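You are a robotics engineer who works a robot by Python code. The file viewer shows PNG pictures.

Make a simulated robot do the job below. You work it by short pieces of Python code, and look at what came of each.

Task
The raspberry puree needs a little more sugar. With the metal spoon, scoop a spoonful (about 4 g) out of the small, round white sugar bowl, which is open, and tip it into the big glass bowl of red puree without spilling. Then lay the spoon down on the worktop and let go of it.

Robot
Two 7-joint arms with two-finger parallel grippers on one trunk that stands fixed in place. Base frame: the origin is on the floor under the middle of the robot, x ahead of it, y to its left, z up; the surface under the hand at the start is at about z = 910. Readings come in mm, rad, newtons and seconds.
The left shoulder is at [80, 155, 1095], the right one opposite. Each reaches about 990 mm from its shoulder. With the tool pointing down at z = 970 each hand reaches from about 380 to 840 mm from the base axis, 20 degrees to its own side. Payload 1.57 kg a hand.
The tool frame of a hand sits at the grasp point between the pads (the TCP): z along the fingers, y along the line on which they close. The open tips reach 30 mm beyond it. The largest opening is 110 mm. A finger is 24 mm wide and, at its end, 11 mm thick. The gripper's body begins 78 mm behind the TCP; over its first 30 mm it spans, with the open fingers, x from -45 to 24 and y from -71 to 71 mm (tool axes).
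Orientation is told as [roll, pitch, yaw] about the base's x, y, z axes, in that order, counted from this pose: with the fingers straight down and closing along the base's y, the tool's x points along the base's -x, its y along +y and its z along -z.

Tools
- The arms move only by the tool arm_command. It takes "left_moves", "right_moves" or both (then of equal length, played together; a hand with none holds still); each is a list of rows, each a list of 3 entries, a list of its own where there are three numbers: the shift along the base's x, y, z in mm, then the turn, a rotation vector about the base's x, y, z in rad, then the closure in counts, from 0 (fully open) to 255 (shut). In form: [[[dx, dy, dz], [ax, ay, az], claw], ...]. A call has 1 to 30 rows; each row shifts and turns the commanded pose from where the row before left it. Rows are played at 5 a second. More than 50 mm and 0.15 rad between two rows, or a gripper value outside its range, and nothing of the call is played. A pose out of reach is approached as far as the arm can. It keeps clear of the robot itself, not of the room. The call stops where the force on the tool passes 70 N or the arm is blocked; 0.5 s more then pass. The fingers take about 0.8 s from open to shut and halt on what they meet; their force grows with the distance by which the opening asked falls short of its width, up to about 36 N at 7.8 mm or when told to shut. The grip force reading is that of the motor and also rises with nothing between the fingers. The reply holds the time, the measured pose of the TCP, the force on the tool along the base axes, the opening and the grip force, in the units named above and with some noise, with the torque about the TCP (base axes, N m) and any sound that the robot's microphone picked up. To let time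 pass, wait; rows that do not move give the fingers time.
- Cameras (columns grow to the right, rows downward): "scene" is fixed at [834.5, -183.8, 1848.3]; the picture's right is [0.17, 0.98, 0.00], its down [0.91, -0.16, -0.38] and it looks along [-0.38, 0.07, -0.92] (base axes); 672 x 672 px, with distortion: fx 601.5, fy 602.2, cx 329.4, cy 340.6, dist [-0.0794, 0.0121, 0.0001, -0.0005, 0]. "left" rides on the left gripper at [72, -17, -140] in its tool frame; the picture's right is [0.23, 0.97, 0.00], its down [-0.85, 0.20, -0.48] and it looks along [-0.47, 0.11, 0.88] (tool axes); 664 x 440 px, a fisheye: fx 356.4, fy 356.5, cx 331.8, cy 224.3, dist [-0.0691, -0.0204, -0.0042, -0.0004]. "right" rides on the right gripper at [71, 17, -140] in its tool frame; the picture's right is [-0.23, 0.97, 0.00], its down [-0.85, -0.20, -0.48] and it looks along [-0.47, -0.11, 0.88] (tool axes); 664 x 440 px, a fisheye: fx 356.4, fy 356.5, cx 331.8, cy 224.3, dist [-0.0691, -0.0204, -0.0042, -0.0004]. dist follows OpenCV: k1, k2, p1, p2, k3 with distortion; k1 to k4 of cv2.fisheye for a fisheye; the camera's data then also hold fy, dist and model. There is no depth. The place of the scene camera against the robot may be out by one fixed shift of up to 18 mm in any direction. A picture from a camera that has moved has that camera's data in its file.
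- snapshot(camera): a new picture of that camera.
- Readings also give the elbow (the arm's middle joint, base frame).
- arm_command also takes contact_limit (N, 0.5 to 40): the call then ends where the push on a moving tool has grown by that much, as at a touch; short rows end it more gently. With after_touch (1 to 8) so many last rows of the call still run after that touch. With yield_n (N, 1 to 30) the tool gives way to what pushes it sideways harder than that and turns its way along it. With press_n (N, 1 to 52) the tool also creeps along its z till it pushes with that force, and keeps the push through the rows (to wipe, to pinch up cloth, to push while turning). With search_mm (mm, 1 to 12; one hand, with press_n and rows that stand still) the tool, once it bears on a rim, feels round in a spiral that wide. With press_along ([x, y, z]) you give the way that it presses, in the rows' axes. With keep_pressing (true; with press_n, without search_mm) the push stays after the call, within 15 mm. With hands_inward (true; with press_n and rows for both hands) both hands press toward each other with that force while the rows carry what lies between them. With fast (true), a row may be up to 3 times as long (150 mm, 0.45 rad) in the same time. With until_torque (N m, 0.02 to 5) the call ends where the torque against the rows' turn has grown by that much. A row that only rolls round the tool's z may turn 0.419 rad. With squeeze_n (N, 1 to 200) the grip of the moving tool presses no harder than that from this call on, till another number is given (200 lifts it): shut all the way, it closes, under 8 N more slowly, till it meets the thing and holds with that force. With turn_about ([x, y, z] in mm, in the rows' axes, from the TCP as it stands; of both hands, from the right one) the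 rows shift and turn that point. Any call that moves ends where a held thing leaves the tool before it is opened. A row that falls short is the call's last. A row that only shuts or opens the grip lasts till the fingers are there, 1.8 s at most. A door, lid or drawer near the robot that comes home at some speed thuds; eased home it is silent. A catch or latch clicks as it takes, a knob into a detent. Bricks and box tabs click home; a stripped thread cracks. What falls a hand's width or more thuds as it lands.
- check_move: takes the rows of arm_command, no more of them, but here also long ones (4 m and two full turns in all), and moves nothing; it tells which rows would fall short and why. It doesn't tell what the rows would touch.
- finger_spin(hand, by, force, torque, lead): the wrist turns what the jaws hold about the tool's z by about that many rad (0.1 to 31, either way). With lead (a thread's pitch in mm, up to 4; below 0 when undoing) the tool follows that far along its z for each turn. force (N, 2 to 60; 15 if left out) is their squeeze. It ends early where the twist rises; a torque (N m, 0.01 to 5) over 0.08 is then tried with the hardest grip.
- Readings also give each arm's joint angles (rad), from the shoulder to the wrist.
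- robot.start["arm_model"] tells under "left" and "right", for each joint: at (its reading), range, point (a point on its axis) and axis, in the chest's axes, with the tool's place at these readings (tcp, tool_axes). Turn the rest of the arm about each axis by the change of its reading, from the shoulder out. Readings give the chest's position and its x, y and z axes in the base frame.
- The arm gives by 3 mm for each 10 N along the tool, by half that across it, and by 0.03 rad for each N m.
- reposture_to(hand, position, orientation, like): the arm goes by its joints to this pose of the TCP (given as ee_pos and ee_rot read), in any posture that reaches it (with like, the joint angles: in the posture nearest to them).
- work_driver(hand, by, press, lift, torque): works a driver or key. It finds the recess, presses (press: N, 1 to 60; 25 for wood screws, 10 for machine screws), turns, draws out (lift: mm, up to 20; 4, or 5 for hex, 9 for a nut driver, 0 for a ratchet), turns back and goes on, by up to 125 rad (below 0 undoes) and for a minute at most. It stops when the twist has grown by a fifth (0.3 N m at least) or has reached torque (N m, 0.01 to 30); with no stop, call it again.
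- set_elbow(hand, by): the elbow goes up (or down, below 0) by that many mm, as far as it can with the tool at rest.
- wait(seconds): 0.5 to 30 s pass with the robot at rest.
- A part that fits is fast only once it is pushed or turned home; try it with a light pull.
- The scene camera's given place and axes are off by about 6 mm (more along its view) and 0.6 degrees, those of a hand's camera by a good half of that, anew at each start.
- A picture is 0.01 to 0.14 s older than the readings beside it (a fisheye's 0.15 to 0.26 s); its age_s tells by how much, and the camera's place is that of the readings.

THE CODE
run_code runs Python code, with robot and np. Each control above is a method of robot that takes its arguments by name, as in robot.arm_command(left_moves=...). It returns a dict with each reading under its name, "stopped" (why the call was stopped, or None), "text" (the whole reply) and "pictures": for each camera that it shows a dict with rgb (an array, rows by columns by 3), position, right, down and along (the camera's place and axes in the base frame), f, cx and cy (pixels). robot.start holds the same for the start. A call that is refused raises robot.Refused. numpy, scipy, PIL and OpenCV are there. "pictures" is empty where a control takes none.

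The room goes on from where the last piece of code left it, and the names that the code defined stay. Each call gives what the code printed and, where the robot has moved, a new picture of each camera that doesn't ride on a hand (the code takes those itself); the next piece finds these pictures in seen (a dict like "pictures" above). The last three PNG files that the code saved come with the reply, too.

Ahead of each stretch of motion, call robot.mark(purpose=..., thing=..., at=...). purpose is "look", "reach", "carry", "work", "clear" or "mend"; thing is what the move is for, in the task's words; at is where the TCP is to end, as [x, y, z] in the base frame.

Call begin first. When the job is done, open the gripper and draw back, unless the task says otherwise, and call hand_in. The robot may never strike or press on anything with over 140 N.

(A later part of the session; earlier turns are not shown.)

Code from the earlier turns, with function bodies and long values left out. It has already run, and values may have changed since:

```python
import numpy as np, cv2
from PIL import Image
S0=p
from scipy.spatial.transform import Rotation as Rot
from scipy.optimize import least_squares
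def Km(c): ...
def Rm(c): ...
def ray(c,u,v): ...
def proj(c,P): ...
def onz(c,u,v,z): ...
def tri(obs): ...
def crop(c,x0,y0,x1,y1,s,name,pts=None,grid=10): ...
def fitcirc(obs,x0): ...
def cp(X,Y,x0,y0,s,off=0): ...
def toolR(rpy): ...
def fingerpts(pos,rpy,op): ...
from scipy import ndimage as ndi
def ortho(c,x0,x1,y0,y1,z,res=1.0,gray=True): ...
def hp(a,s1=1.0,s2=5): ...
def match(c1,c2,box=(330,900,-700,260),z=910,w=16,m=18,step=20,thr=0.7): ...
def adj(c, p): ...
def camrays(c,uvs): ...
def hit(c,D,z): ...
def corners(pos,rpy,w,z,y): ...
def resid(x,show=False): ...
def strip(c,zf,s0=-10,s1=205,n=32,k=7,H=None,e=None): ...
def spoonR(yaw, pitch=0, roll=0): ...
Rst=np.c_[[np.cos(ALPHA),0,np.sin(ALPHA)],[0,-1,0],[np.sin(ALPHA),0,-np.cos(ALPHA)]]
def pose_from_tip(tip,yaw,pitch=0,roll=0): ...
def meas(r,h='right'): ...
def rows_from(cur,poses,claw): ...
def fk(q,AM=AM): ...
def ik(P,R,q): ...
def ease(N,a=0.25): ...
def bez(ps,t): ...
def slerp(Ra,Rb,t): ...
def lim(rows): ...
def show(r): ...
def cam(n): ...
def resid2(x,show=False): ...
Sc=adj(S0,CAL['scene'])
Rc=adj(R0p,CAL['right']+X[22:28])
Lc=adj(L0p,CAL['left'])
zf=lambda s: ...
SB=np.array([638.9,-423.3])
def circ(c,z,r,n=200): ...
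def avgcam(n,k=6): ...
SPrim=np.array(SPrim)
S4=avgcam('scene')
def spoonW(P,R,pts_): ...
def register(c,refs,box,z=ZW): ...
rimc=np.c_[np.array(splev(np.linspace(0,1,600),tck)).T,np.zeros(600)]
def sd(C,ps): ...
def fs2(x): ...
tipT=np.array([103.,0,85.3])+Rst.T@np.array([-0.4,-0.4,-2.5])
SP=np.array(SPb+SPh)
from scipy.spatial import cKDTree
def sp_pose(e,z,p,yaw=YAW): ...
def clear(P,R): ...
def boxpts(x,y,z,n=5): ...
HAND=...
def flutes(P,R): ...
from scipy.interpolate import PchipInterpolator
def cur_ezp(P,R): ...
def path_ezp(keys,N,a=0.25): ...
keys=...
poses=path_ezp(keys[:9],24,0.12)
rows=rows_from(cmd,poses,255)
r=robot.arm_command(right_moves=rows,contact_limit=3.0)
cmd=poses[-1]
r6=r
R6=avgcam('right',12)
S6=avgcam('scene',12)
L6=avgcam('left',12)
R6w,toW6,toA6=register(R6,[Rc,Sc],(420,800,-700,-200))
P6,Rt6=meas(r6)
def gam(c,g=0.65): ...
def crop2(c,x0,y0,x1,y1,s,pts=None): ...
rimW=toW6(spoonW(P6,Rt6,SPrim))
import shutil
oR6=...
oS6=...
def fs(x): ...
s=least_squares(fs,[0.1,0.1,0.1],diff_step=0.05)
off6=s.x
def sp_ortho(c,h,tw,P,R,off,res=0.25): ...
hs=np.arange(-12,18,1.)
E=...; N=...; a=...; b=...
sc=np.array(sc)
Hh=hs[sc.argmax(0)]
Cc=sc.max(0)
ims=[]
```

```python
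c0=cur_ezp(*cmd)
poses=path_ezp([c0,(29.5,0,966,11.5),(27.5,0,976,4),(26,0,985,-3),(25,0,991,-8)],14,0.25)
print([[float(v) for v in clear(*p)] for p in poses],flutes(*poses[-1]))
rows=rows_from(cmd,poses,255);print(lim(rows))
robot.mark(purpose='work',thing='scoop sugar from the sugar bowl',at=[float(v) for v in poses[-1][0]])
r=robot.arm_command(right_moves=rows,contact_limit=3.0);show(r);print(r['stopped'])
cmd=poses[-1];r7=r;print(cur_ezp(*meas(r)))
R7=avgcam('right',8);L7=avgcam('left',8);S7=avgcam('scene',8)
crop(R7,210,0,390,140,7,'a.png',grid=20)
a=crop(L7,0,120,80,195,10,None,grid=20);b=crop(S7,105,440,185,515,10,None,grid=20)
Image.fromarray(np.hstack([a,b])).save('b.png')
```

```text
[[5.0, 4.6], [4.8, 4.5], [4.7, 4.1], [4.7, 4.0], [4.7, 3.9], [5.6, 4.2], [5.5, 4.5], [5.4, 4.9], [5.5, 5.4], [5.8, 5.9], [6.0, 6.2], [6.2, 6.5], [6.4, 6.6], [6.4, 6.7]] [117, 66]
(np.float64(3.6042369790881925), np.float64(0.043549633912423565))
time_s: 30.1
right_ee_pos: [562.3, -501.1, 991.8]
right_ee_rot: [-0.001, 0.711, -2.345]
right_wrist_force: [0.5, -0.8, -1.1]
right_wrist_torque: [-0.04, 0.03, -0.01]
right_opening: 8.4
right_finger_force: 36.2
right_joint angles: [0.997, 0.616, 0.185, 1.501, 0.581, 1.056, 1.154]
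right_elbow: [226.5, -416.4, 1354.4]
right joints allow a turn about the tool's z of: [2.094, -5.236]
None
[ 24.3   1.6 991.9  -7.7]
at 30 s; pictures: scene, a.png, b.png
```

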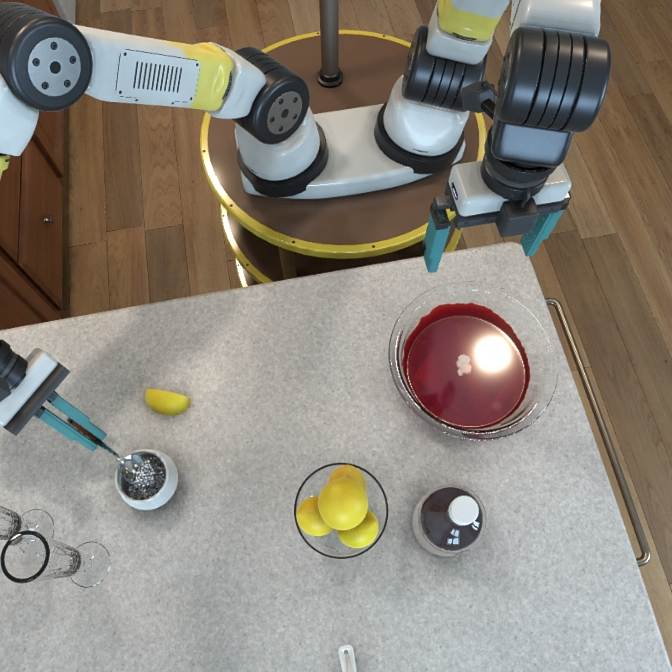

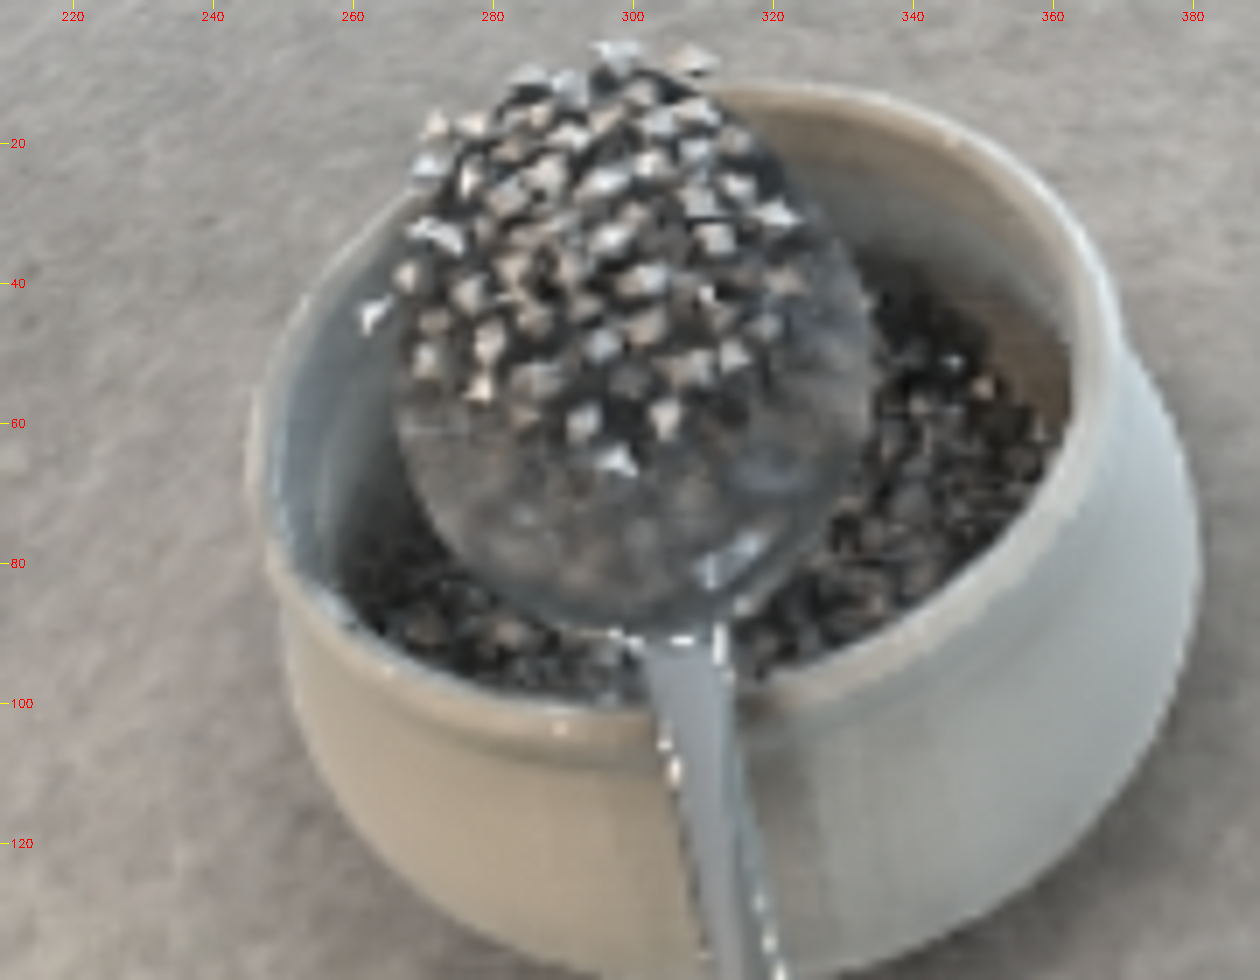

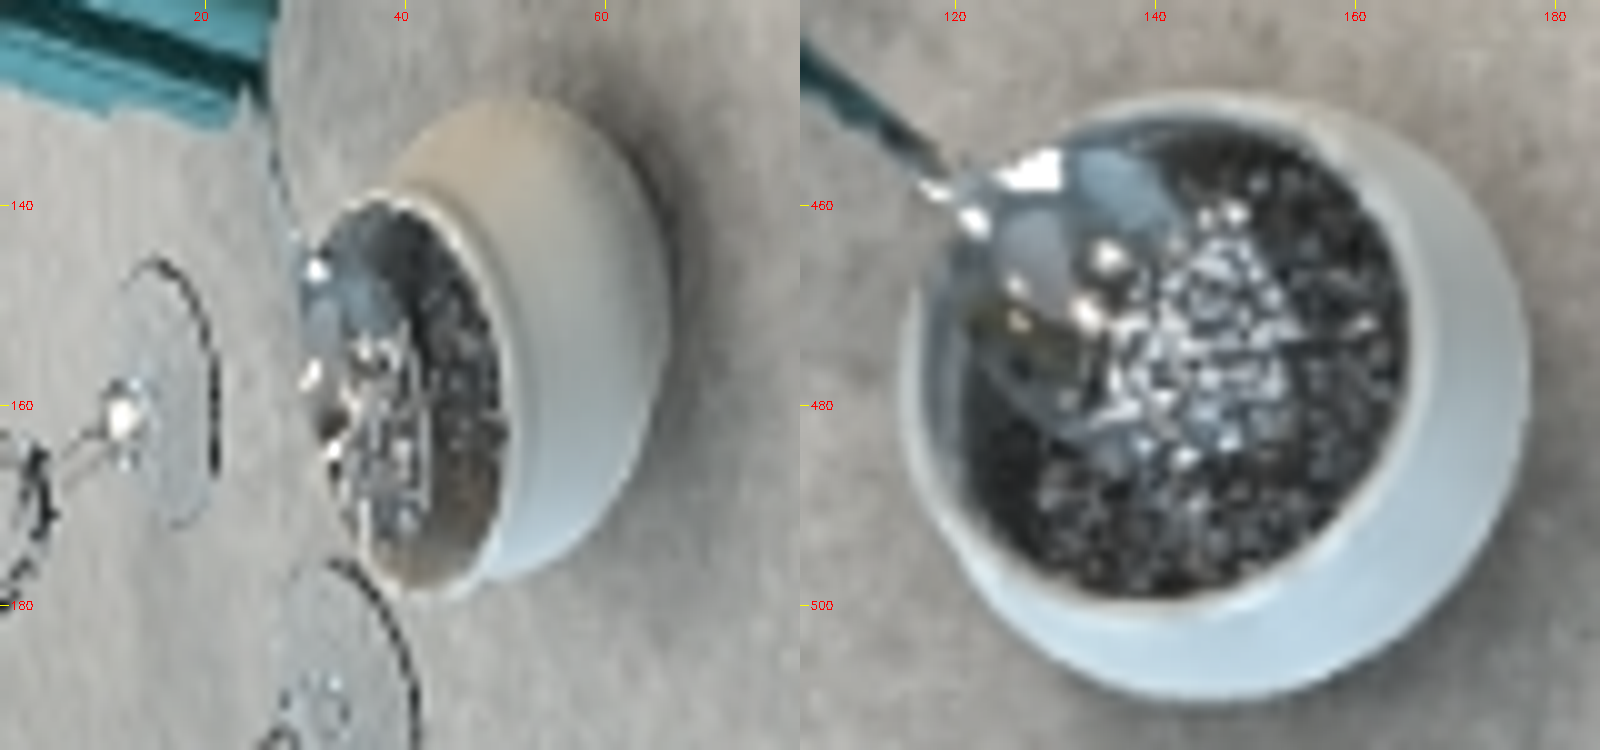

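```python
R7w,toW7,toA7=register(R7,[Rc,Sc],(450,850,-700,-150))
P7,Rt7=meas(r7)
oR7=[cp(X_,Y_,210,0,7) for X_,Y_ in [(394,400),(402,470),(425,520),(470,575),(530,612),(580,630),(760,600),(820,545),(860,470),(873,390),(865,310),(835,245)]]
oS7=[cp(X_,Y_,105,440,10,800) for X_,Y_ in [(1090,145),(1140,160),(1180,195),(955,250),(965,330),(1000,385),(1050,425)]]
def fs(x):
    W=toW7(spoonW(P7,Rt7,rimc+x));return np.r_[sd(proj(R7w,W),oR7),sd(proj(S7,W),oS7)*2]
s=least_squares(fs,[0.1,0.1,0.1],diff_step=0.05);print(s.x,s.fun);off7=s.x
def sweep(cA,cB,tw,P,R,off,sa=3.5,sb=1,win=13):
    hs=np.arange(-12,14,.5);sc=[]
    for h in hs:
        A,E,N=sp_ortho(cA,h,tw,P,R,off);B,_,_=sp_ortho(cB,h,tw,P,R,off)
        a=hp(A.mean(2),sa,12);b=hp(B.mean(2),sb,12);g=lambda x:ndi.gaussian_filter(x,win)
        sc.append(g(a*b)/np.sqrt(g(a*a)*g(b*b)+1e-6))
    sc=np.array(sc);Hh=hs[sc.argmax(0)];Cc=sc.max(0)
    print('e:',E[0,88:264:16])
    for i in range(40,176,16): print('%5.0f'%N[i,0],' '.join('%5.1f(%.1f)'%(Hh[i,j],Cc[i,j]) for j in range(88,264,16)))
sweep(R7w,S7,toW7,P7,Rt7,off7,win=16)
ims=[]
for h in (-2,2,6):
    row=[]
    for c in (R7w,S7,L7):
        A,_,_=sp_ortho(gam(c,.8),h,toW7,P7,Rt7,off7,res=0.14);A=np.ascontiguousarray(A)
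        for e_,n_,_ in SPrim: cv2.circle(A,(int((e_+62)/.14),int((26-n_)/.14)),1,(255,0,0),-1)
        row.append(A)
    ims.append(np.hstack(row))
Image.fromarray(np.vstack(ims)).save('a.png')
Image.fromarray(crop2(gam(R7,.8),255,0,345,95,12,[proj(R7w,toW7(spoonW(P7,Rt7,SPrim+off7)))])).save('b.png')
```

```text
535 res 0.05 shift [-0.9  2.9  0.9] rot(mrad) [-2.8  0.1  1.6]
[-1.1 -1.2  0.4] [-0.4 -0.8 -0.4  0.1  0.5  0.4 -0.3 -0.5 -0.2  0.2 -0.1  0.  -0.9  0.5
  3.1 -0.2  1.   1.2  0.6]
e: [-40. -36. -32. -28. -24. -20. -16. -12.  -8.  -4.   0.]
   16   0.5(0.6)   0.0(0.4)  -6.5(0.3)  -6.0(0.3)  -5.5(0.3) -12.0(0.3)  -6.5(0.3)  -1.0(0.2)   5.5(0.4)   5.5(0.5)   5.5(0.5)
   12  -1.0(0.5)  -5.5(0.3)  -5.5(0.4)  -5.5(0.4)  -5.5(0.4) -12.0(0.3)  13.0(0.3)   5.5(0.4)   5.5(0.5)   6.0(0.5)   5.5(0.4)
    8  -4.5(0.5)  -5.0(0.5)  -5.5(0.4)  -5.0(0.4)  -5.0(0.4)   6.5(0.3)   6.0(0.3)   5.5(0.3)   5.5(0.3)   6.0(0.4)  -0.5(0.3)
    4  -4.5(0.5)  -5.0(0.4)  -5.5(0.4)  -5.5(0.4)   6.5(0.3)   6.5(0.3)  -0.5(0.2)  -1.0(0.3)   9.0(0.3)   9.0(0.3)  -5.0(0.3)
    0  -4.0(0.4)  -1.5(0.4)  -1.5(0.4)   7.0(0.4)   7.0(0.5)   7.0(0.4)   7.5(0.3)   8.5(0.3)   9.0(0.4)   9.0(0.4) -11.0(0.4)
   -4  -3.0(0.3)  -2.0(0.3)  -1.5(0.4)   7.0(0.5)   7.0(0.5)   7.0(0.5)   7.5(0.4)  -1.0(0.3)   9.0(0.4)   9.0(0.4)   9.0(0.3)
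   -8   8.5(0.2)  -2.0(0.2) -10.0(0.4)   6.5(0.4) -10.5(0.3)   2.5(0.3)   7.5(0.3)   7.5(0.2)  -2.5(0.3)  -2.5(0.4)   9.5(0.4)
  -12   7.5(0.2)  -9.5(0.3)  -9.5(0.4) -10.0(0.3)   1.5(0.4)   2.0(0.4)   2.5(0.4)   2.0(0.3)  -2.5(0.3)  -2.5(0.3)  10.0(0.3)
  -16  -1.0(0.4)  -0.5(0.4) -10.0(0.4)   0.5(0.4)   1.0(0.4) -11.5(0.4)   2.0(0.4)   2.0(0.4)   1.5(0.3)  13.5(0.3)   5.0(0.2)
at 30 s; pictures: a.png, b.png
```

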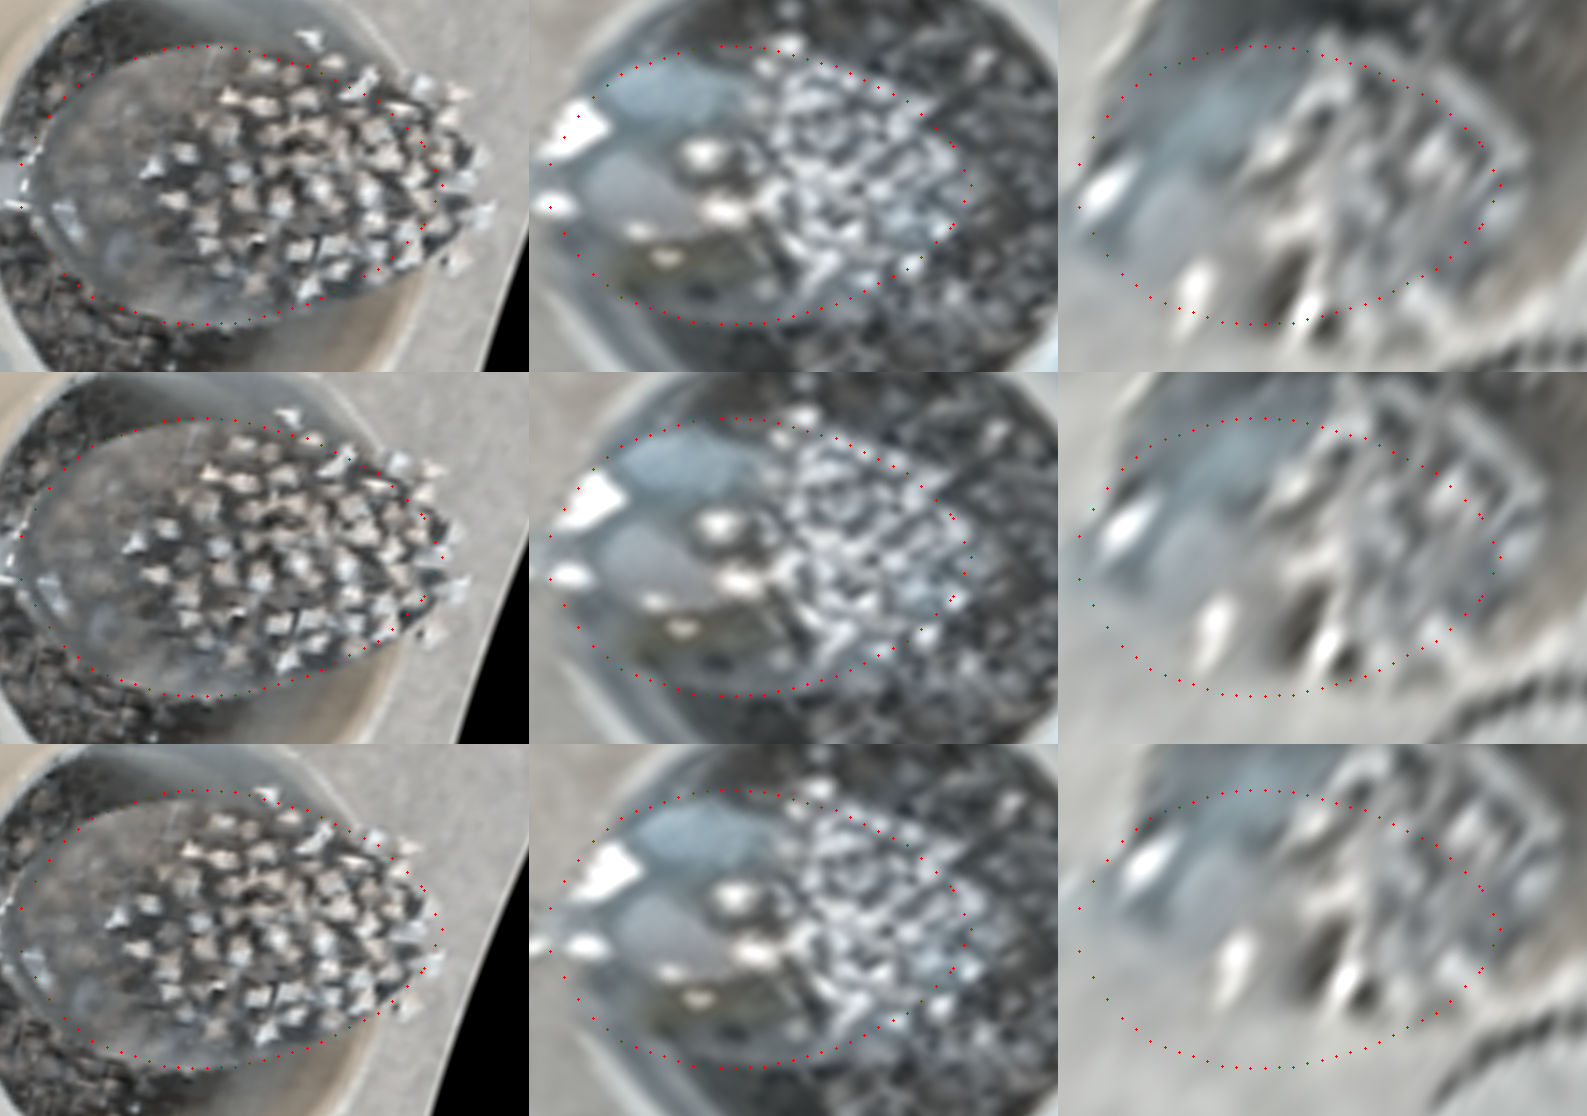

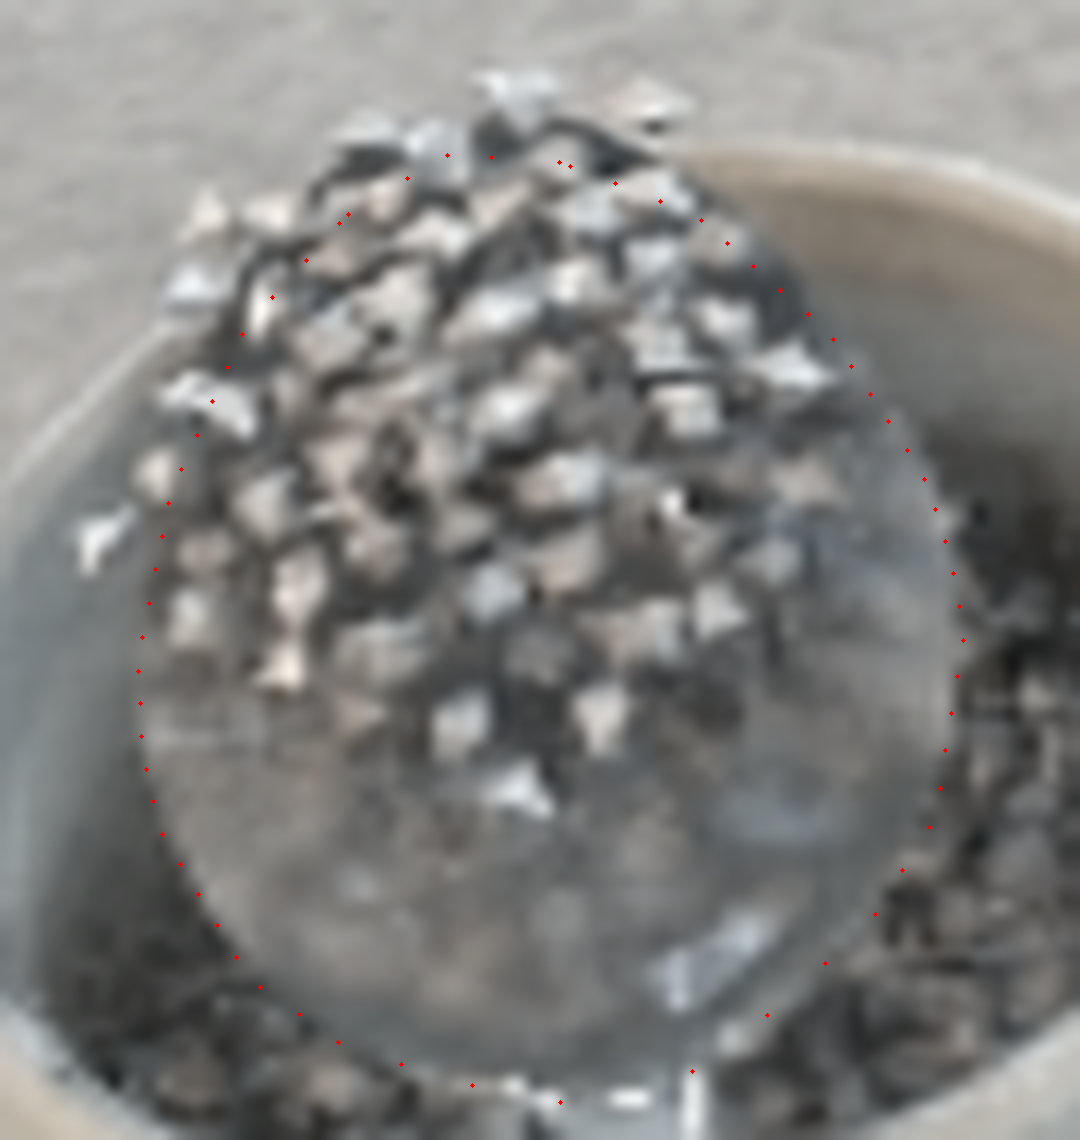

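```python
GB=np.array([563.7,85.1])
PL,RL=meas(r7,'left')
LH=np.r_[boxpts((-24,24),(-71,71),(-125,-78)),boxpts((-48,-24),(-20,20),(-135,-85),3),boxpts((-12,12),(55,73),(-78,30)),boxpts((-12,12),(-73,-55),(-78,30)),boxpts((50,92),(-38,3),(-165,-128),3),boxpts((-42,42),(-48,48),(-290,-125))]
LT=cKDTree(PL+LH@RL.T)
print('cap',tri([(Sc,464,510),(Rc,1187/2,658/2)]))
GR=cKDTree(np.r_[circ(GB,1004,127,400),circ(GB,1004,117,400),circ(GB,980,108,400),circ(GB,951,90,300)])
def cyl(W,c,rad,top): return np.hypot(np.maximum(np.linalg.norm(W[:,:2]-c,axis=1)-rad,0),np.maximum(W[:,2]-top,0)).min()
def clr(P,R,q):
    W=P+HAND@R.T;S=spoonW(P,R,SP);pp=fk(q)[2];fa=np.linspace(pp[4],pp[5],12);A=np.r_[W,S]
    return dict(left=round(min(LT.query(A)[0].min(),LT.query(fa)[0].min()-50)),rim=round(GR.query(A)[0].min()),puree=round(S[:,2].min()-951),
      bottle=round(cyl(A,(780,0),48,1095)),lem=round(cyl(A,(742,-150),68,1085)),fl=min(flutes(P,R)))
CEN=np.array([-22.,0,0]) # a point in the heap
def pose_c(c,yaw,p,ro): return pose_from_tip(np.array(c,float)-spoonR(yaw,p,ro)@CEN,yaw,p,ro)
def curc(P,R):
    Rs=R@Rst.T;return np.r_[P+R@tipT+Rs@CEN,Rot.from_matrix(Rs).as_euler('ZYX',degrees=True)]
k0=curc(*cmd);print(k0)
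def report(ks,q0):
    q=np.array(q0);ps=[]
    for k in ks:
        P,R=pose_c(k[:3],*k[3:]);q=ik(P,R,q);ps.append((P,R))
        with np.printoptions(precision=2): print(np.round(k).astype(int),q,clr(P,R,q))
    print(robot.check_move(right_moves=rows_from(cmd,ps,255))['text'])
ks=[(641,-421,1025,46,-8,5),(615,-300,1052,52,-8,5),(590,-120,1056,62,-8,5),(580,-20,1054,68,-6,5),(575,55,1042,70,0,5),(570,65,1020,68,15,15),(566,70,1002,62,28,40),(562,74,995,55,36,70),(560,76,993,48,40,100)]
report(ks,r7['right_joint angles'])
```

```text
cap (array([ 779.9,   -1.5, 1066.2]), [0.6, 0.6])
[ 642.3 -422.   987.9   45.6   -8.     0. ]
[ 641 -421 1025   46   -8    5] [0.96 0.63 0.16 1.37 0.54 1.23 1.29] {'left': 451, 'rim': 369, 'puree': 38, 'bottle': 376, 'lem': 201, 'fl': 59}
[ 615 -300 1052   52   -8    5] [0.9  0.43 0.22 1.68 0.56 1.12 1.26] {'left': 328, 'rim': 249, 'puree': 65, 'bottle': 273, 'lem': 107, 'fl': 134}
[ 590 -120 1056   62   -8    5] [0.73 0.3  0.34 1.97 0.6  0.95 1.29] {'left': 191, 'rim': 82, 'puree': 69, 'bottle': 157, 'lem': 70, 'fl': 230}
[ 580  -20 1054   68   -6    5] [0.57 0.29 0.41 2.02 0.56 0.85 1.41] {'left': 129, 'rim': 37, 'puree': 73, 'bottle': 137, 'lem': 89, 'fl': 290}
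[ 575   55 1042   70    0    5] [0.36 0.29 0.43 2.01 0.42 0.76 1.69] {'left': 47, 'rim': 24, 'puree': 78, 'bottle': 146, 'lem': 89, 'fl': 355}
[ 570   65 1020   68   15   15] [0.13 0.37 0.32 1.82 0.14 1.01 2.17] {'left': 15, 'rim': 25, 'puree': 59, 'bottle': 135, 'lem': 89, 'fl': 391}
[ 566   70 1002   62   28   40] [0.06 0.56 0.26 1.58 0.22 1.38 2.56] {'left': 22, 'rim': 25, 'puree': 38, 'bottle': 83, 'lem': 65, 'fl': 362}
[562  74 995  55  36  70] [0.15 0.66 0.22 1.58 0.52 1.5  2.85] {'left': 50, 'rim': 33, 'puree': 27, 'bottle': 77, 'lem': 11, 'fl': 287}
[560  76 993  48  40 100] [0.3  0.66 0.22 1.85 0.92 1.4  2.94] {'left': 83, 'rim': 36, 'puree': 25, 'bottle': 144, 'lem': 40, 'fl': 253}
every row is in reach
at 30 s; pictures: scene
```

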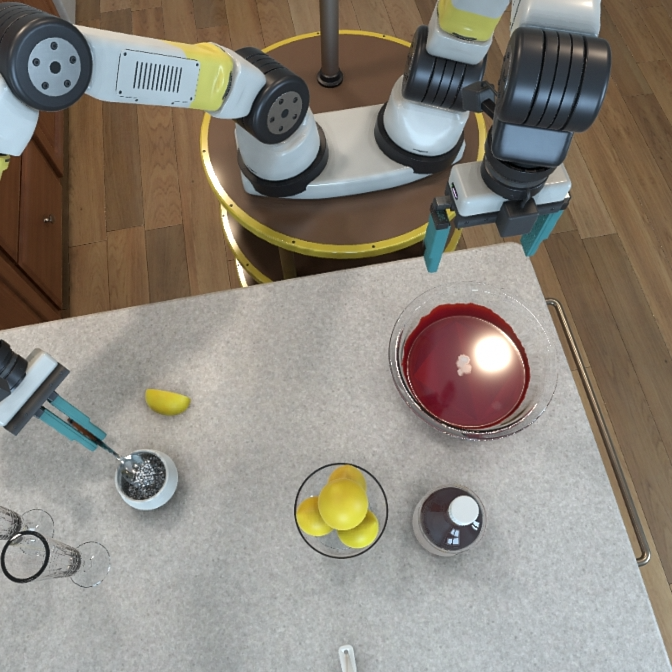

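```python
lemS=[(295.5,511),(342,463.5),(388,510),(342,557.5),(309,477),(375,543)]
lemR=[(456,277),(461,265),(473,256)];lemL=[(118,235),(124,222),(140,214.5)]
print(fitcirc([(Sc,lemS),(Rc,lemR),(Lc,lemL)],[742,-150,990,65]))
q0=ik(*pose_c((575,45,1042),62,0,5),ik(*pose_c((590,-120,1056),58,-8,5),r7['right_joint angles']))
for yaw in (25,35,45,55,65):
  for p in (25,35,45):
    q=q0.copy();worst={}
    for t in np.linspace(0.1,1,8):
        c=np.array([575,45,1042])+(np.array([562,70,995])-[575,45,1042])*min(1,t*1.6)
        P,R=pose_c(c,62+(yaw-62)*t,p*min(1,t*1.6),5+95*t);q=ik(P,R,q)
        for k,v in clr(P,R,q).items(): worst[k]=min(worst.get(k,1e9),v)
    with np.printoptions(precision=2): print(yaw,p,q,worst,fk(q)[2][5].round())
```

```text
(array([ 737.1, -152.5,  952.4,   68.3]), array([ -3.9,  -0.4,   1.3,  -2.5,  -2.3,  -0.4,  -0.4,   3.6,   3.3,
        12.8,   4.7, -10.6]))
25 25 [0.58 0.62 0.42 2.32 1.37 1.11 2.3 ] {'left': 37, 'rim': 11, 'puree': 28, 'bottle': 137, 'lem': 55, 'fl': 280} [ 440. -228. 1063.]
25 35 [0.48 0.52 0.37 2.28 1.34 1.09 2.58] {'left': 20, 'rim': 23, 'puree': 27, 'bottle': 122, 'lem': 49, 'fl': 282} [ 454. -221. 1103.]
25 45 [0.38 0.45 0.3  2.22 1.27 1.07 2.89] {'left': 10, 'rim': 28, 'puree': 26, 'bottle': 103, 'lem': 47, 'fl': 290} [ 474. -212. 1140.]
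35 25 [0.53 0.67 0.38 2.14 1.14 1.22 2.47] {'left': 40, 'rim': 10, 'puree': 28, 'bottle': 123, 'lem': 35, 'fl': 257} [ 494. -244. 1063.]
35 35 [0.45 0.58 0.33 2.11 1.12 1.21 2.72] {'left': 23, 'rim': 23, 'puree': 27, 'bottle': 106, 'lem': 36, 'fl': 266} [ 506. -236. 1103.]
35 45 [0.35 0.52 0.27 2.05 1.07 1.21 2.99] {'left': 13, 'rim': 28, 'puree': 26, 'bottle': 87, 'lem': 31, 'fl': 270} [ 525. -223. 1140.]
45 25 [0.48 0.74 0.34 1.95 0.97 1.36 2.61] {'left': 42, 'rim': 10, 'puree': 28, 'bottle': 106, 'lem': 20, 'fl': 240} [ 549. -251. 1063.]
45 35 [0.4  0.66 0.3  1.92 0.95 1.35 2.83] {'left': 27, 'rim': 23, 'puree': 27, 'bottle': 89, 'lem': 14, 'fl': 245} [ 560. -241. 1103.]
45 45 [0.31 0.61 0.25 1.87 0.91 1.36 3.06] {'left': 18, 'rim': 28, 'puree': 26, 'bottle': 73, 'lem': 11, 'fl': 255} [ 576. -225. 1140.]
55 25 [0.41 0.82 0.32 1.75 0.83 1.52 2.71] {'left': 45, 'rim': 10, 'puree': 28, 'bottle': 88, 'lem': 0, 'fl': 229} [ 605. -249. 1063.]
55 35 [0.34 0.75 0.28 1.73 0.82 1.51 2.9 ] {'left': 31, 'rim': 24, 'puree': 27, 'bottle': 73, 'lem': 0, 'fl': 232} [ 614. -236. 1103.]
55 45 [0.26 0.71 0.23 1.68 0.79 1.51 3.12] {'left': 22, 'rim': 28, 'puree': 26, 'bottle': 59, 'lem': 0, 'fl': 239} [ 627. -218. 1140.]
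65 25 [0.34 0.91 0.3  1.53 0.73 1.69 2.78] {'left': 48, 'rim': 10, 'puree': 28, 'bottle': 70, 'lem': 0, 'fl': 216} [ 660. -236. 1063.]
65 35 [0.28 0.85 0.26 1.52 0.71 1.68 2.96] {'left': 35, 'rim': 24, 'puree': 27, 'bottle': 56, 'lem': 0, 'fl': 224} [ 667. -222. 1103.]
65 45 [0.21 0.81 0.23 1.48 0.69 1.68 3.15] {'left': 26, 'rim': 28, 'puree': 26, 'bottle': 42, 'lem': 0, 'fl': 240} [ 676. -202. 1140.]
at 30 s; pictures: none, as the robot has not moved
```

```python
def path_c(keys,N,a=0.25,wr=1.5):
    keys=np.array(keys,float);d=np.diff(keys,axis=0);L=np.r_[0,np.cumsum(np.sqrt((d[:,:3]**2).sum(1)+((d[:,3:]*wr)**2).sum(1)))]
    f=PchipInterpolator(L/L[-1],keys);return [f(t) for t in ease(N,a)]
carry=[k0,(641.5,-421.5,1003,45.7,-8,3),(638,-405,1028,46,-8,5),(622,-310,1050,48,-8,5),(605,-150,1056,51,-8,5),(598,-40,1054,53,-7,5),(596,22,1046,53,-4,5)]
kc=path_c(carry,30,0.3)
pour=[carry[-1],(589,42,1030,49,6,20),(577,60,1012,42,18,42),(567,72,1000,36,27,70),(561,80,996,31,31,102)]
kp=path_c(pour,22,0.25)
report(kc[2::3]+kp[1::2],r7['right_joint angles'])
```

```text
[ 642 -422  999   46   -8    2] [0.98 0.63 0.17 1.44 0.56 1.13 1.22] {'left': 463, 'rim': 369, 'puree': 13, 'bottle': 376, 'lem': 202, 'fl': 63}
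[ 638 -404 1029   46   -8    5] [0.96 0.59 0.17 1.44 0.55 1.19 1.28] {'left': 433, 'rim': 352, 'puree': 42, 'bottle': 360, 'lem': 186, 'fl': 69}
[ 628 -348 1046   47   -8    5] [0.93 0.47 0.2  1.61 0.57 1.13 1.28] {'left': 375, 'rim': 297, 'puree': 59, 'bottle': 311, 'lem': 139, 'fl': 109}
[ 618 -281 1052   49   -8    5] [0.88 0.37 0.23 1.78 0.6  1.03 1.28] {'left': 314, 'rim': 232, 'puree': 65, 'bottle': 255, 'lem': 91, 'fl': 154}
[ 611 -216 1055   50   -8    5] [0.83 0.3  0.27 1.93 0.64 0.94 1.3 ] {'left': 260, 'rim': 170, 'puree': 68, 'bottle': 205, 'lem': 59, 'fl': 195}
[ 605 -151 1056   51   -8    5] [0.76 0.24 0.33 2.04 0.69 0.85 1.33] {'left': 213, 'rim': 110, 'puree': 69, 'bottle': 162, 'lem': 52, 'fl': 236}
[ 600  -85 1055   52   -8    5] [0.68 0.2  0.38 2.13 0.72 0.75 1.38] {'left': 172, 'rim': 59, 'puree': 70, 'bottle': 131, 'lem': 71, 'fl': 279}
[ 597  -25 1053   53   -7    5] [0.58 0.19 0.44 2.18 0.73 0.64 1.48] {'left': 120, 'rim': 36, 'puree': 70, 'bottle': 119, 'lem': 103, 'fl': 327}
[ 596   11 1048   53   -5    5] [0.49 0.19 0.46 2.19 0.68 0.57 1.62] {'left': 81, 'rim': 33, 'puree': 71, 'bottle': 119, 'lem': 107, 'fl': 358}
[ 596   22 1046   53   -4    5] [0.46 0.19 0.46 2.19 0.65 0.55 1.67] {'left': 68, 'rim': 26, 'puree': 71, 'bottle': 121, 'lem': 107, 'fl': 368}
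[ 595   24 1044   53   -3    7] [0.43 0.2  0.45 2.17 0.61 0.57 1.74] {'left': 67, 'rim': 26, 'puree': 72, 'bottle': 122, 'lem': 106, 'fl': 370}
[ 593   32 1038   51    1   12] [0.37 0.22 0.41 2.12 0.51 0.65 1.93] {'left': 61, 'rim': 25, 'puree': 76, 'bottle': 125, 'lem': 102, 'fl': 375}
[ 589   42 1030   49    6   20] [0.3  0.27 0.38 2.04 0.43 0.78 2.16] {'left': 45, 'rim': 19, 'puree': 68, 'bottle': 132, 'lem': 99, 'fl': 373}
[ 584   51 1021   46   12   29] [0.26 0.32 0.35 1.97 0.43 0.91 2.35] {'left': 31, 'rim': 16, 'puree': 59, 'bottle': 140, 'lem': 101, 'fl': 365}
[ 578   59 1013   43   17   40] [0.25 0.38 0.34 1.93 0.48 1.   2.49] {'left': 27, 'rim': 17, 'puree': 50, 'bottle': 142, 'lem': 91, 'fl': 348}
[ 573   65 1007   40   22   51] [0.27 0.43 0.33 1.92 0.58 1.07 2.6 ] {'left': 37, 'rim': 18, 'puree': 42, 'bottle': 139, 'lem': 68, 'fl': 316}
[ 569   70 1002   37   26   64] [0.31 0.47 0.33 1.95 0.71 1.11 2.66] {'left': 50, 'rim': 21, 'puree': 35, 'bottle': 140, 'lem': 57, 'fl': 288}
[565  74 999  35  28  77] [0.38 0.51 0.34 2.02 0.89 1.13 2.66] {'left': 61, 'rim': 24, 'puree': 31, 'bottle': 157, 'lem': 67, 'fl': 280}
[563  78 997  33  30  90] [0.45 0.55 0.37 2.12 1.08 1.13 2.62] {'left': 75, 'rim': 26, 'puree': 29, 'bottle': 171, 'lem': 89, 'fl': 295}
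[561  79 996  31  31  99] [0.49 0.59 0.38 2.19 1.21 1.14 2.57] {'left': 87, 'rim': 25, 'puree': 28, 'bottle': 172, 'lem': 109, 'fl': 299}
[561  80 996  31  31 102] [0.51 0.6  0.39 2.22 1.26 1.14 2.55] {'left': 91, 'rim': 24, 'puree': 28, 'bottle': 172, 'lem': 116, 'fl': 302}
every row is in reach
at 30 s; pictures: scene
```

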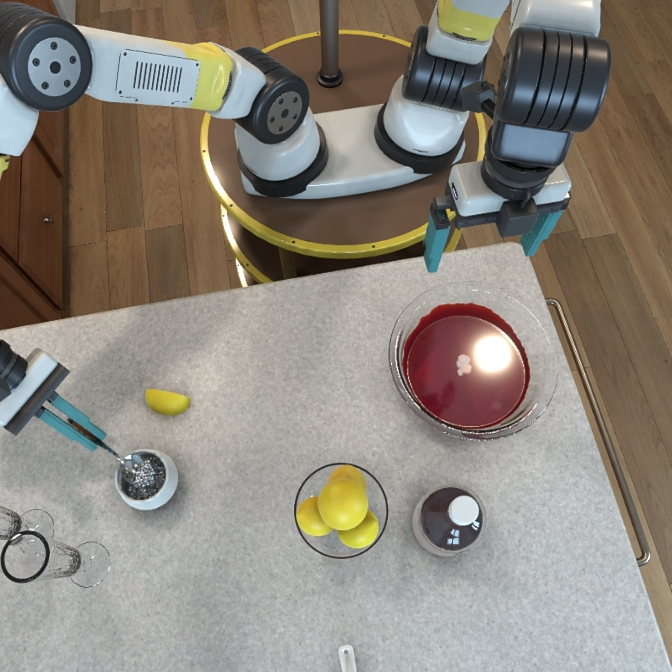

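```python
poses=[pose_c(k[:3],*k[3:]) for k in kc]
print([[float(v) for v in clear(*p)] for p in poses[:8]])
rows=rows_from(cmd,poses,255);print(lim(rows))
robot.mark(purpose='carry',thing='spoonful of sugar to the glass bowl of puree',at=[float(v) for v in poses[-1][0]])
r=robot.arm_command(right_moves=rows);show(r);print(r['stopped'])
cmd=poses[-1];r8=r;print(curc(*meas(r)))
R8=avgcam('right',8);L8=avgcam('left',8);S8=avgcam('scene',8)
Image.fromarray(crop2(gam(R8,.8),255,0,345,95,12)).save('a.png')
Image.fromarray(L8['rgb']).resize((1328,880),Image.LANCZOS).save('b.png')
Image.fromarray(R8['rgb']).resize((1328,880),Image.LANCZOS).save('c.png')
```

```text
[[8.3, 9.0], [11.2, 12.5], [15.7, 17.9], [23.0, 25.8], [34.4, 36.6], [43.0, 45.3], [46.5, 50.5], [52.3, 55.7]]
(np.float64(22.827411074772847), np.float64(0.019363841624128273))
time_s: 36.6
right_ee_pos: [529.3, -68.4, 1057.4]
right_ee_rot: [-0.104, 0.637, -2.27]
right_wrist_force: [0.0, -0.3, -0.7]
right_wrist_torque: [-0.05, 0.01, -0.02]
right_opening: 8.5
right_finger_force: 36.2
right_joint angles: [0.4, 0.173, 0.4, 2.199, 0.667, 0.56, 1.66]
right_elbow: [181.0, -240.0, 1463.1]
right joints allow a turn about the tool's z of: [1.396, -6.283]
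None
[ 595.1   21.4 1046.5   53.2   -3.6    4.8]
at 37 s; pictures: scene, a.png, b.png, c.png
```

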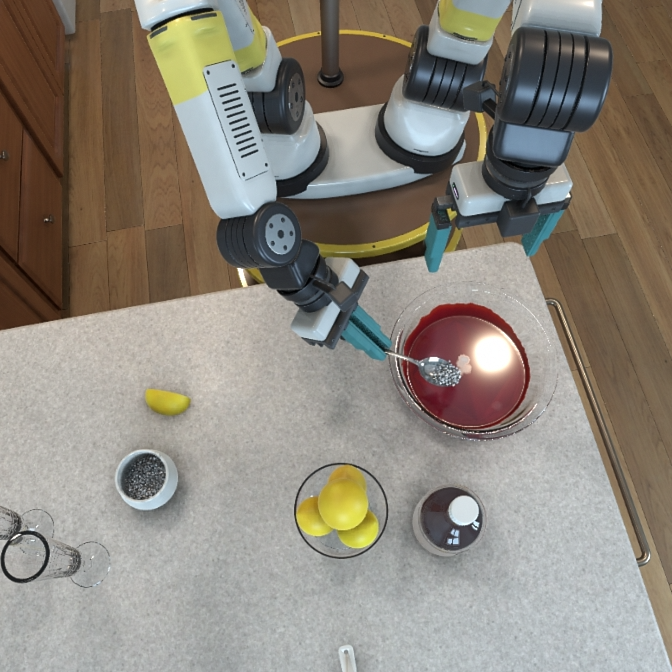

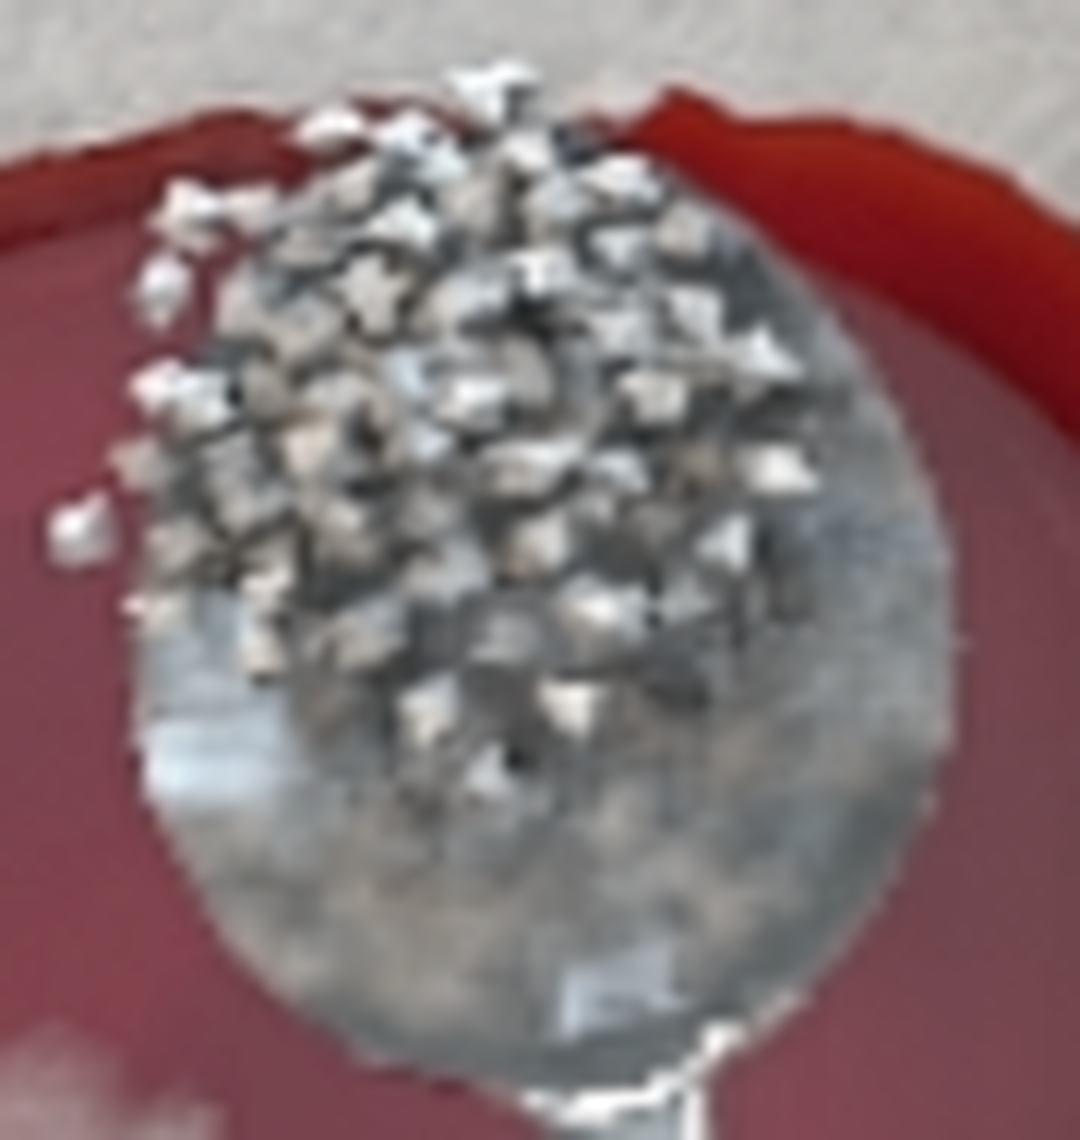

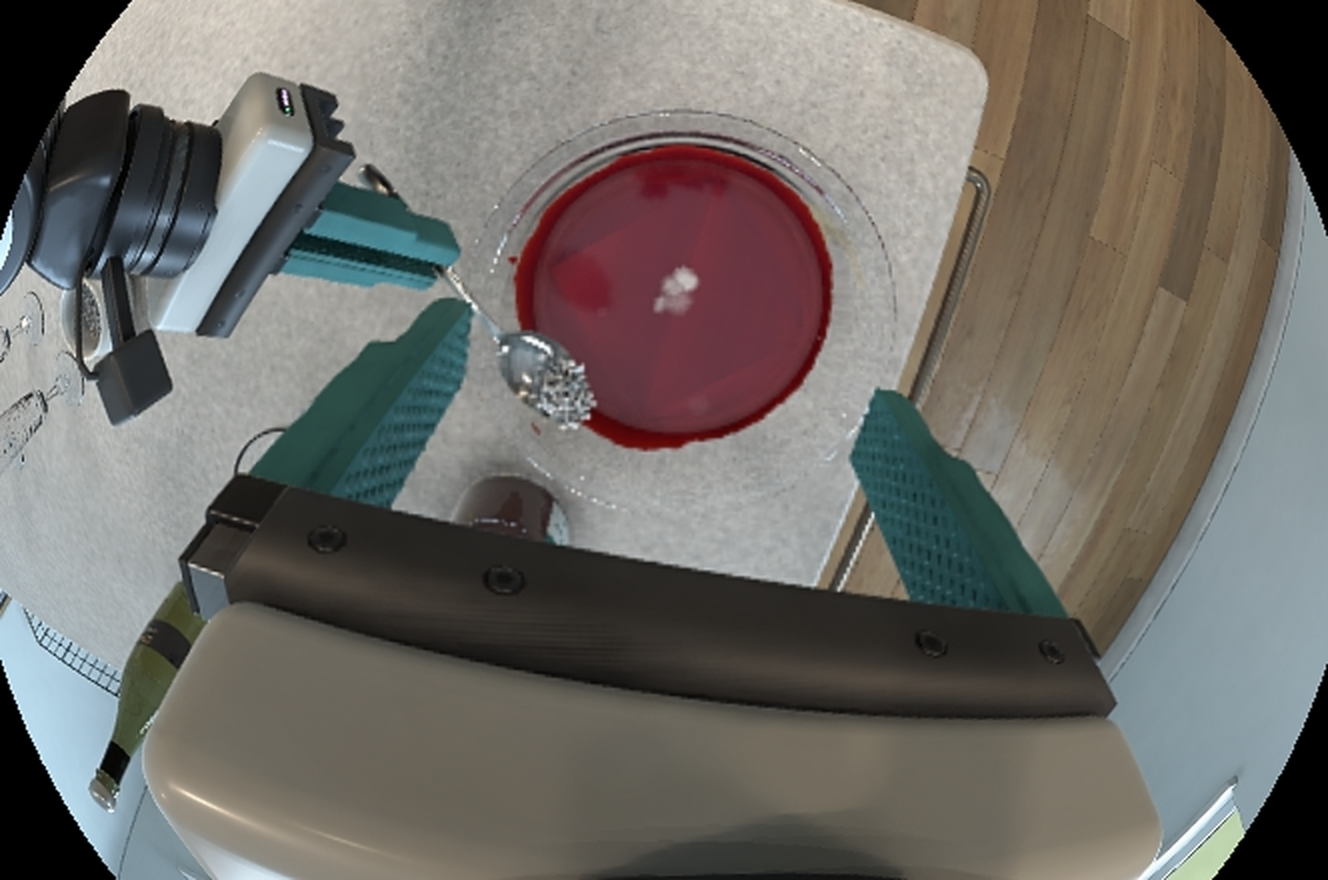

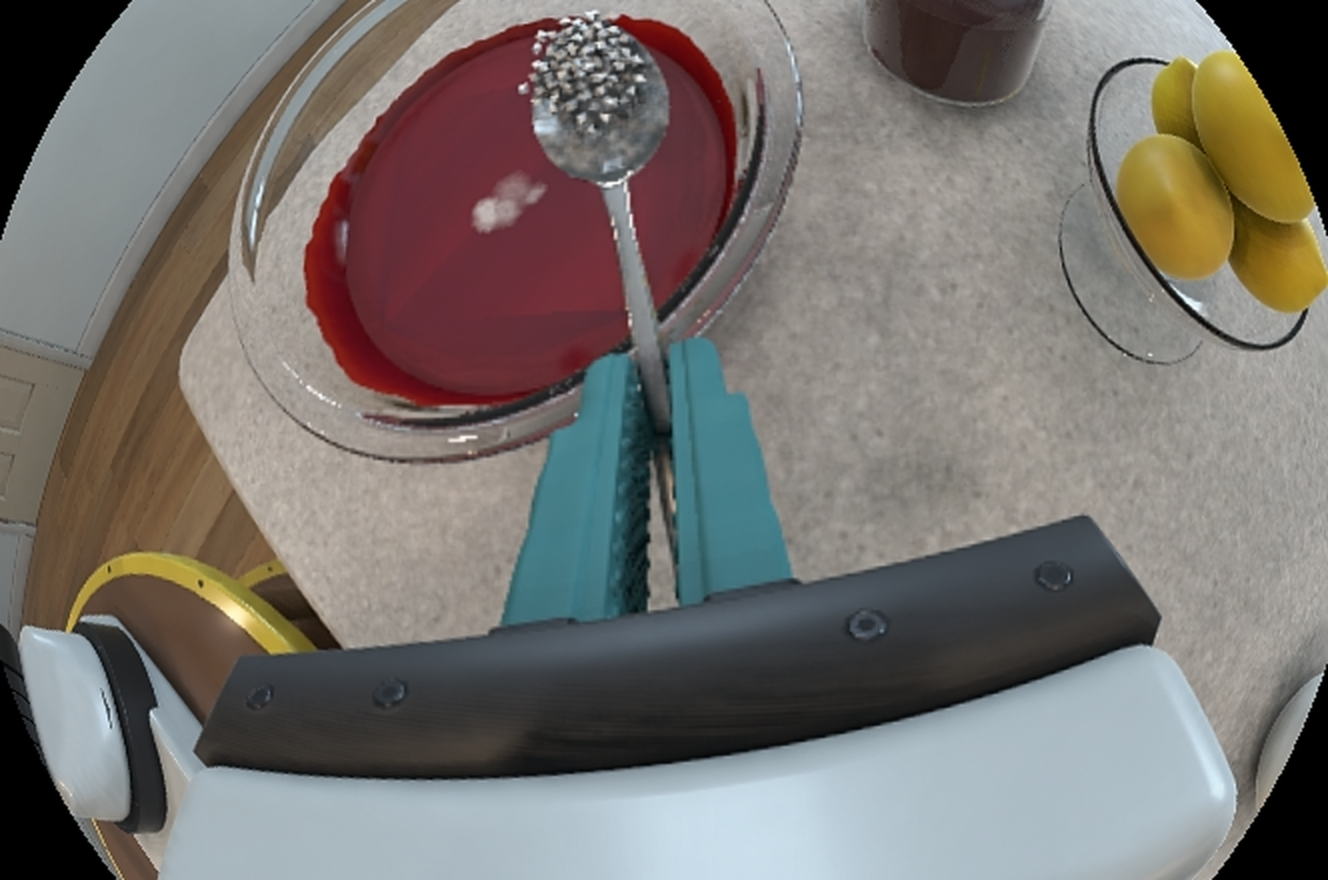

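```python
P8,Rt8=meas(r8)
R8w,toW8,toA8=register(R8,[Rc,Sc,Lc],(340,800,-350,100))
print('lemon top',tri([(Sc,343,503),(R8w,1255/2,135/2)]))
oR8=[cp(X_,Y_,255,0,12) for X_,Y_ in [(135,660),(140,770),(175,870),(235,965),(320,1035),(420,1075),(810,995),(880,915),(935,800),(955,660),(942,520),(890,395),(820,295),(730,205)]]
Image.fromarray(np.hstack([crop2(gam(L8,.8),243,158,303,222,13),crop2(gam(S8,.8),412,342,472,406,13)])).save('a.png')
d=np.abs(ndi.gaussian_filter(S8['rgb'].mean(2),.6)-ndi.gaussian_filter(S4['rgb'].mean(2),.6))
hpd=hp(S8['rgb'].mean(2),.6,3)-hp(S0['rgb'].mean(2),.6,3)
Image.fromarray(np.vstack([crop2(S8,100,330,420,530,4),cv2.resize(np.clip(128+hpd[330:530,100:420]*8,0,255).astype(np.uint8),None,fx=4,fy=4)[...,None].repeat(3,2)])).save('b.png')
```

```text
485 res 0.09 shift [-1.8 -4.2 -1.1] rot(mrad) [ 8.2 -2.7 -0.3]
lemon top (array([ 740.8, -148.9, 1053.2]), [0.2, 0.2])
at 37 s; pictures: a.png, b.png
```

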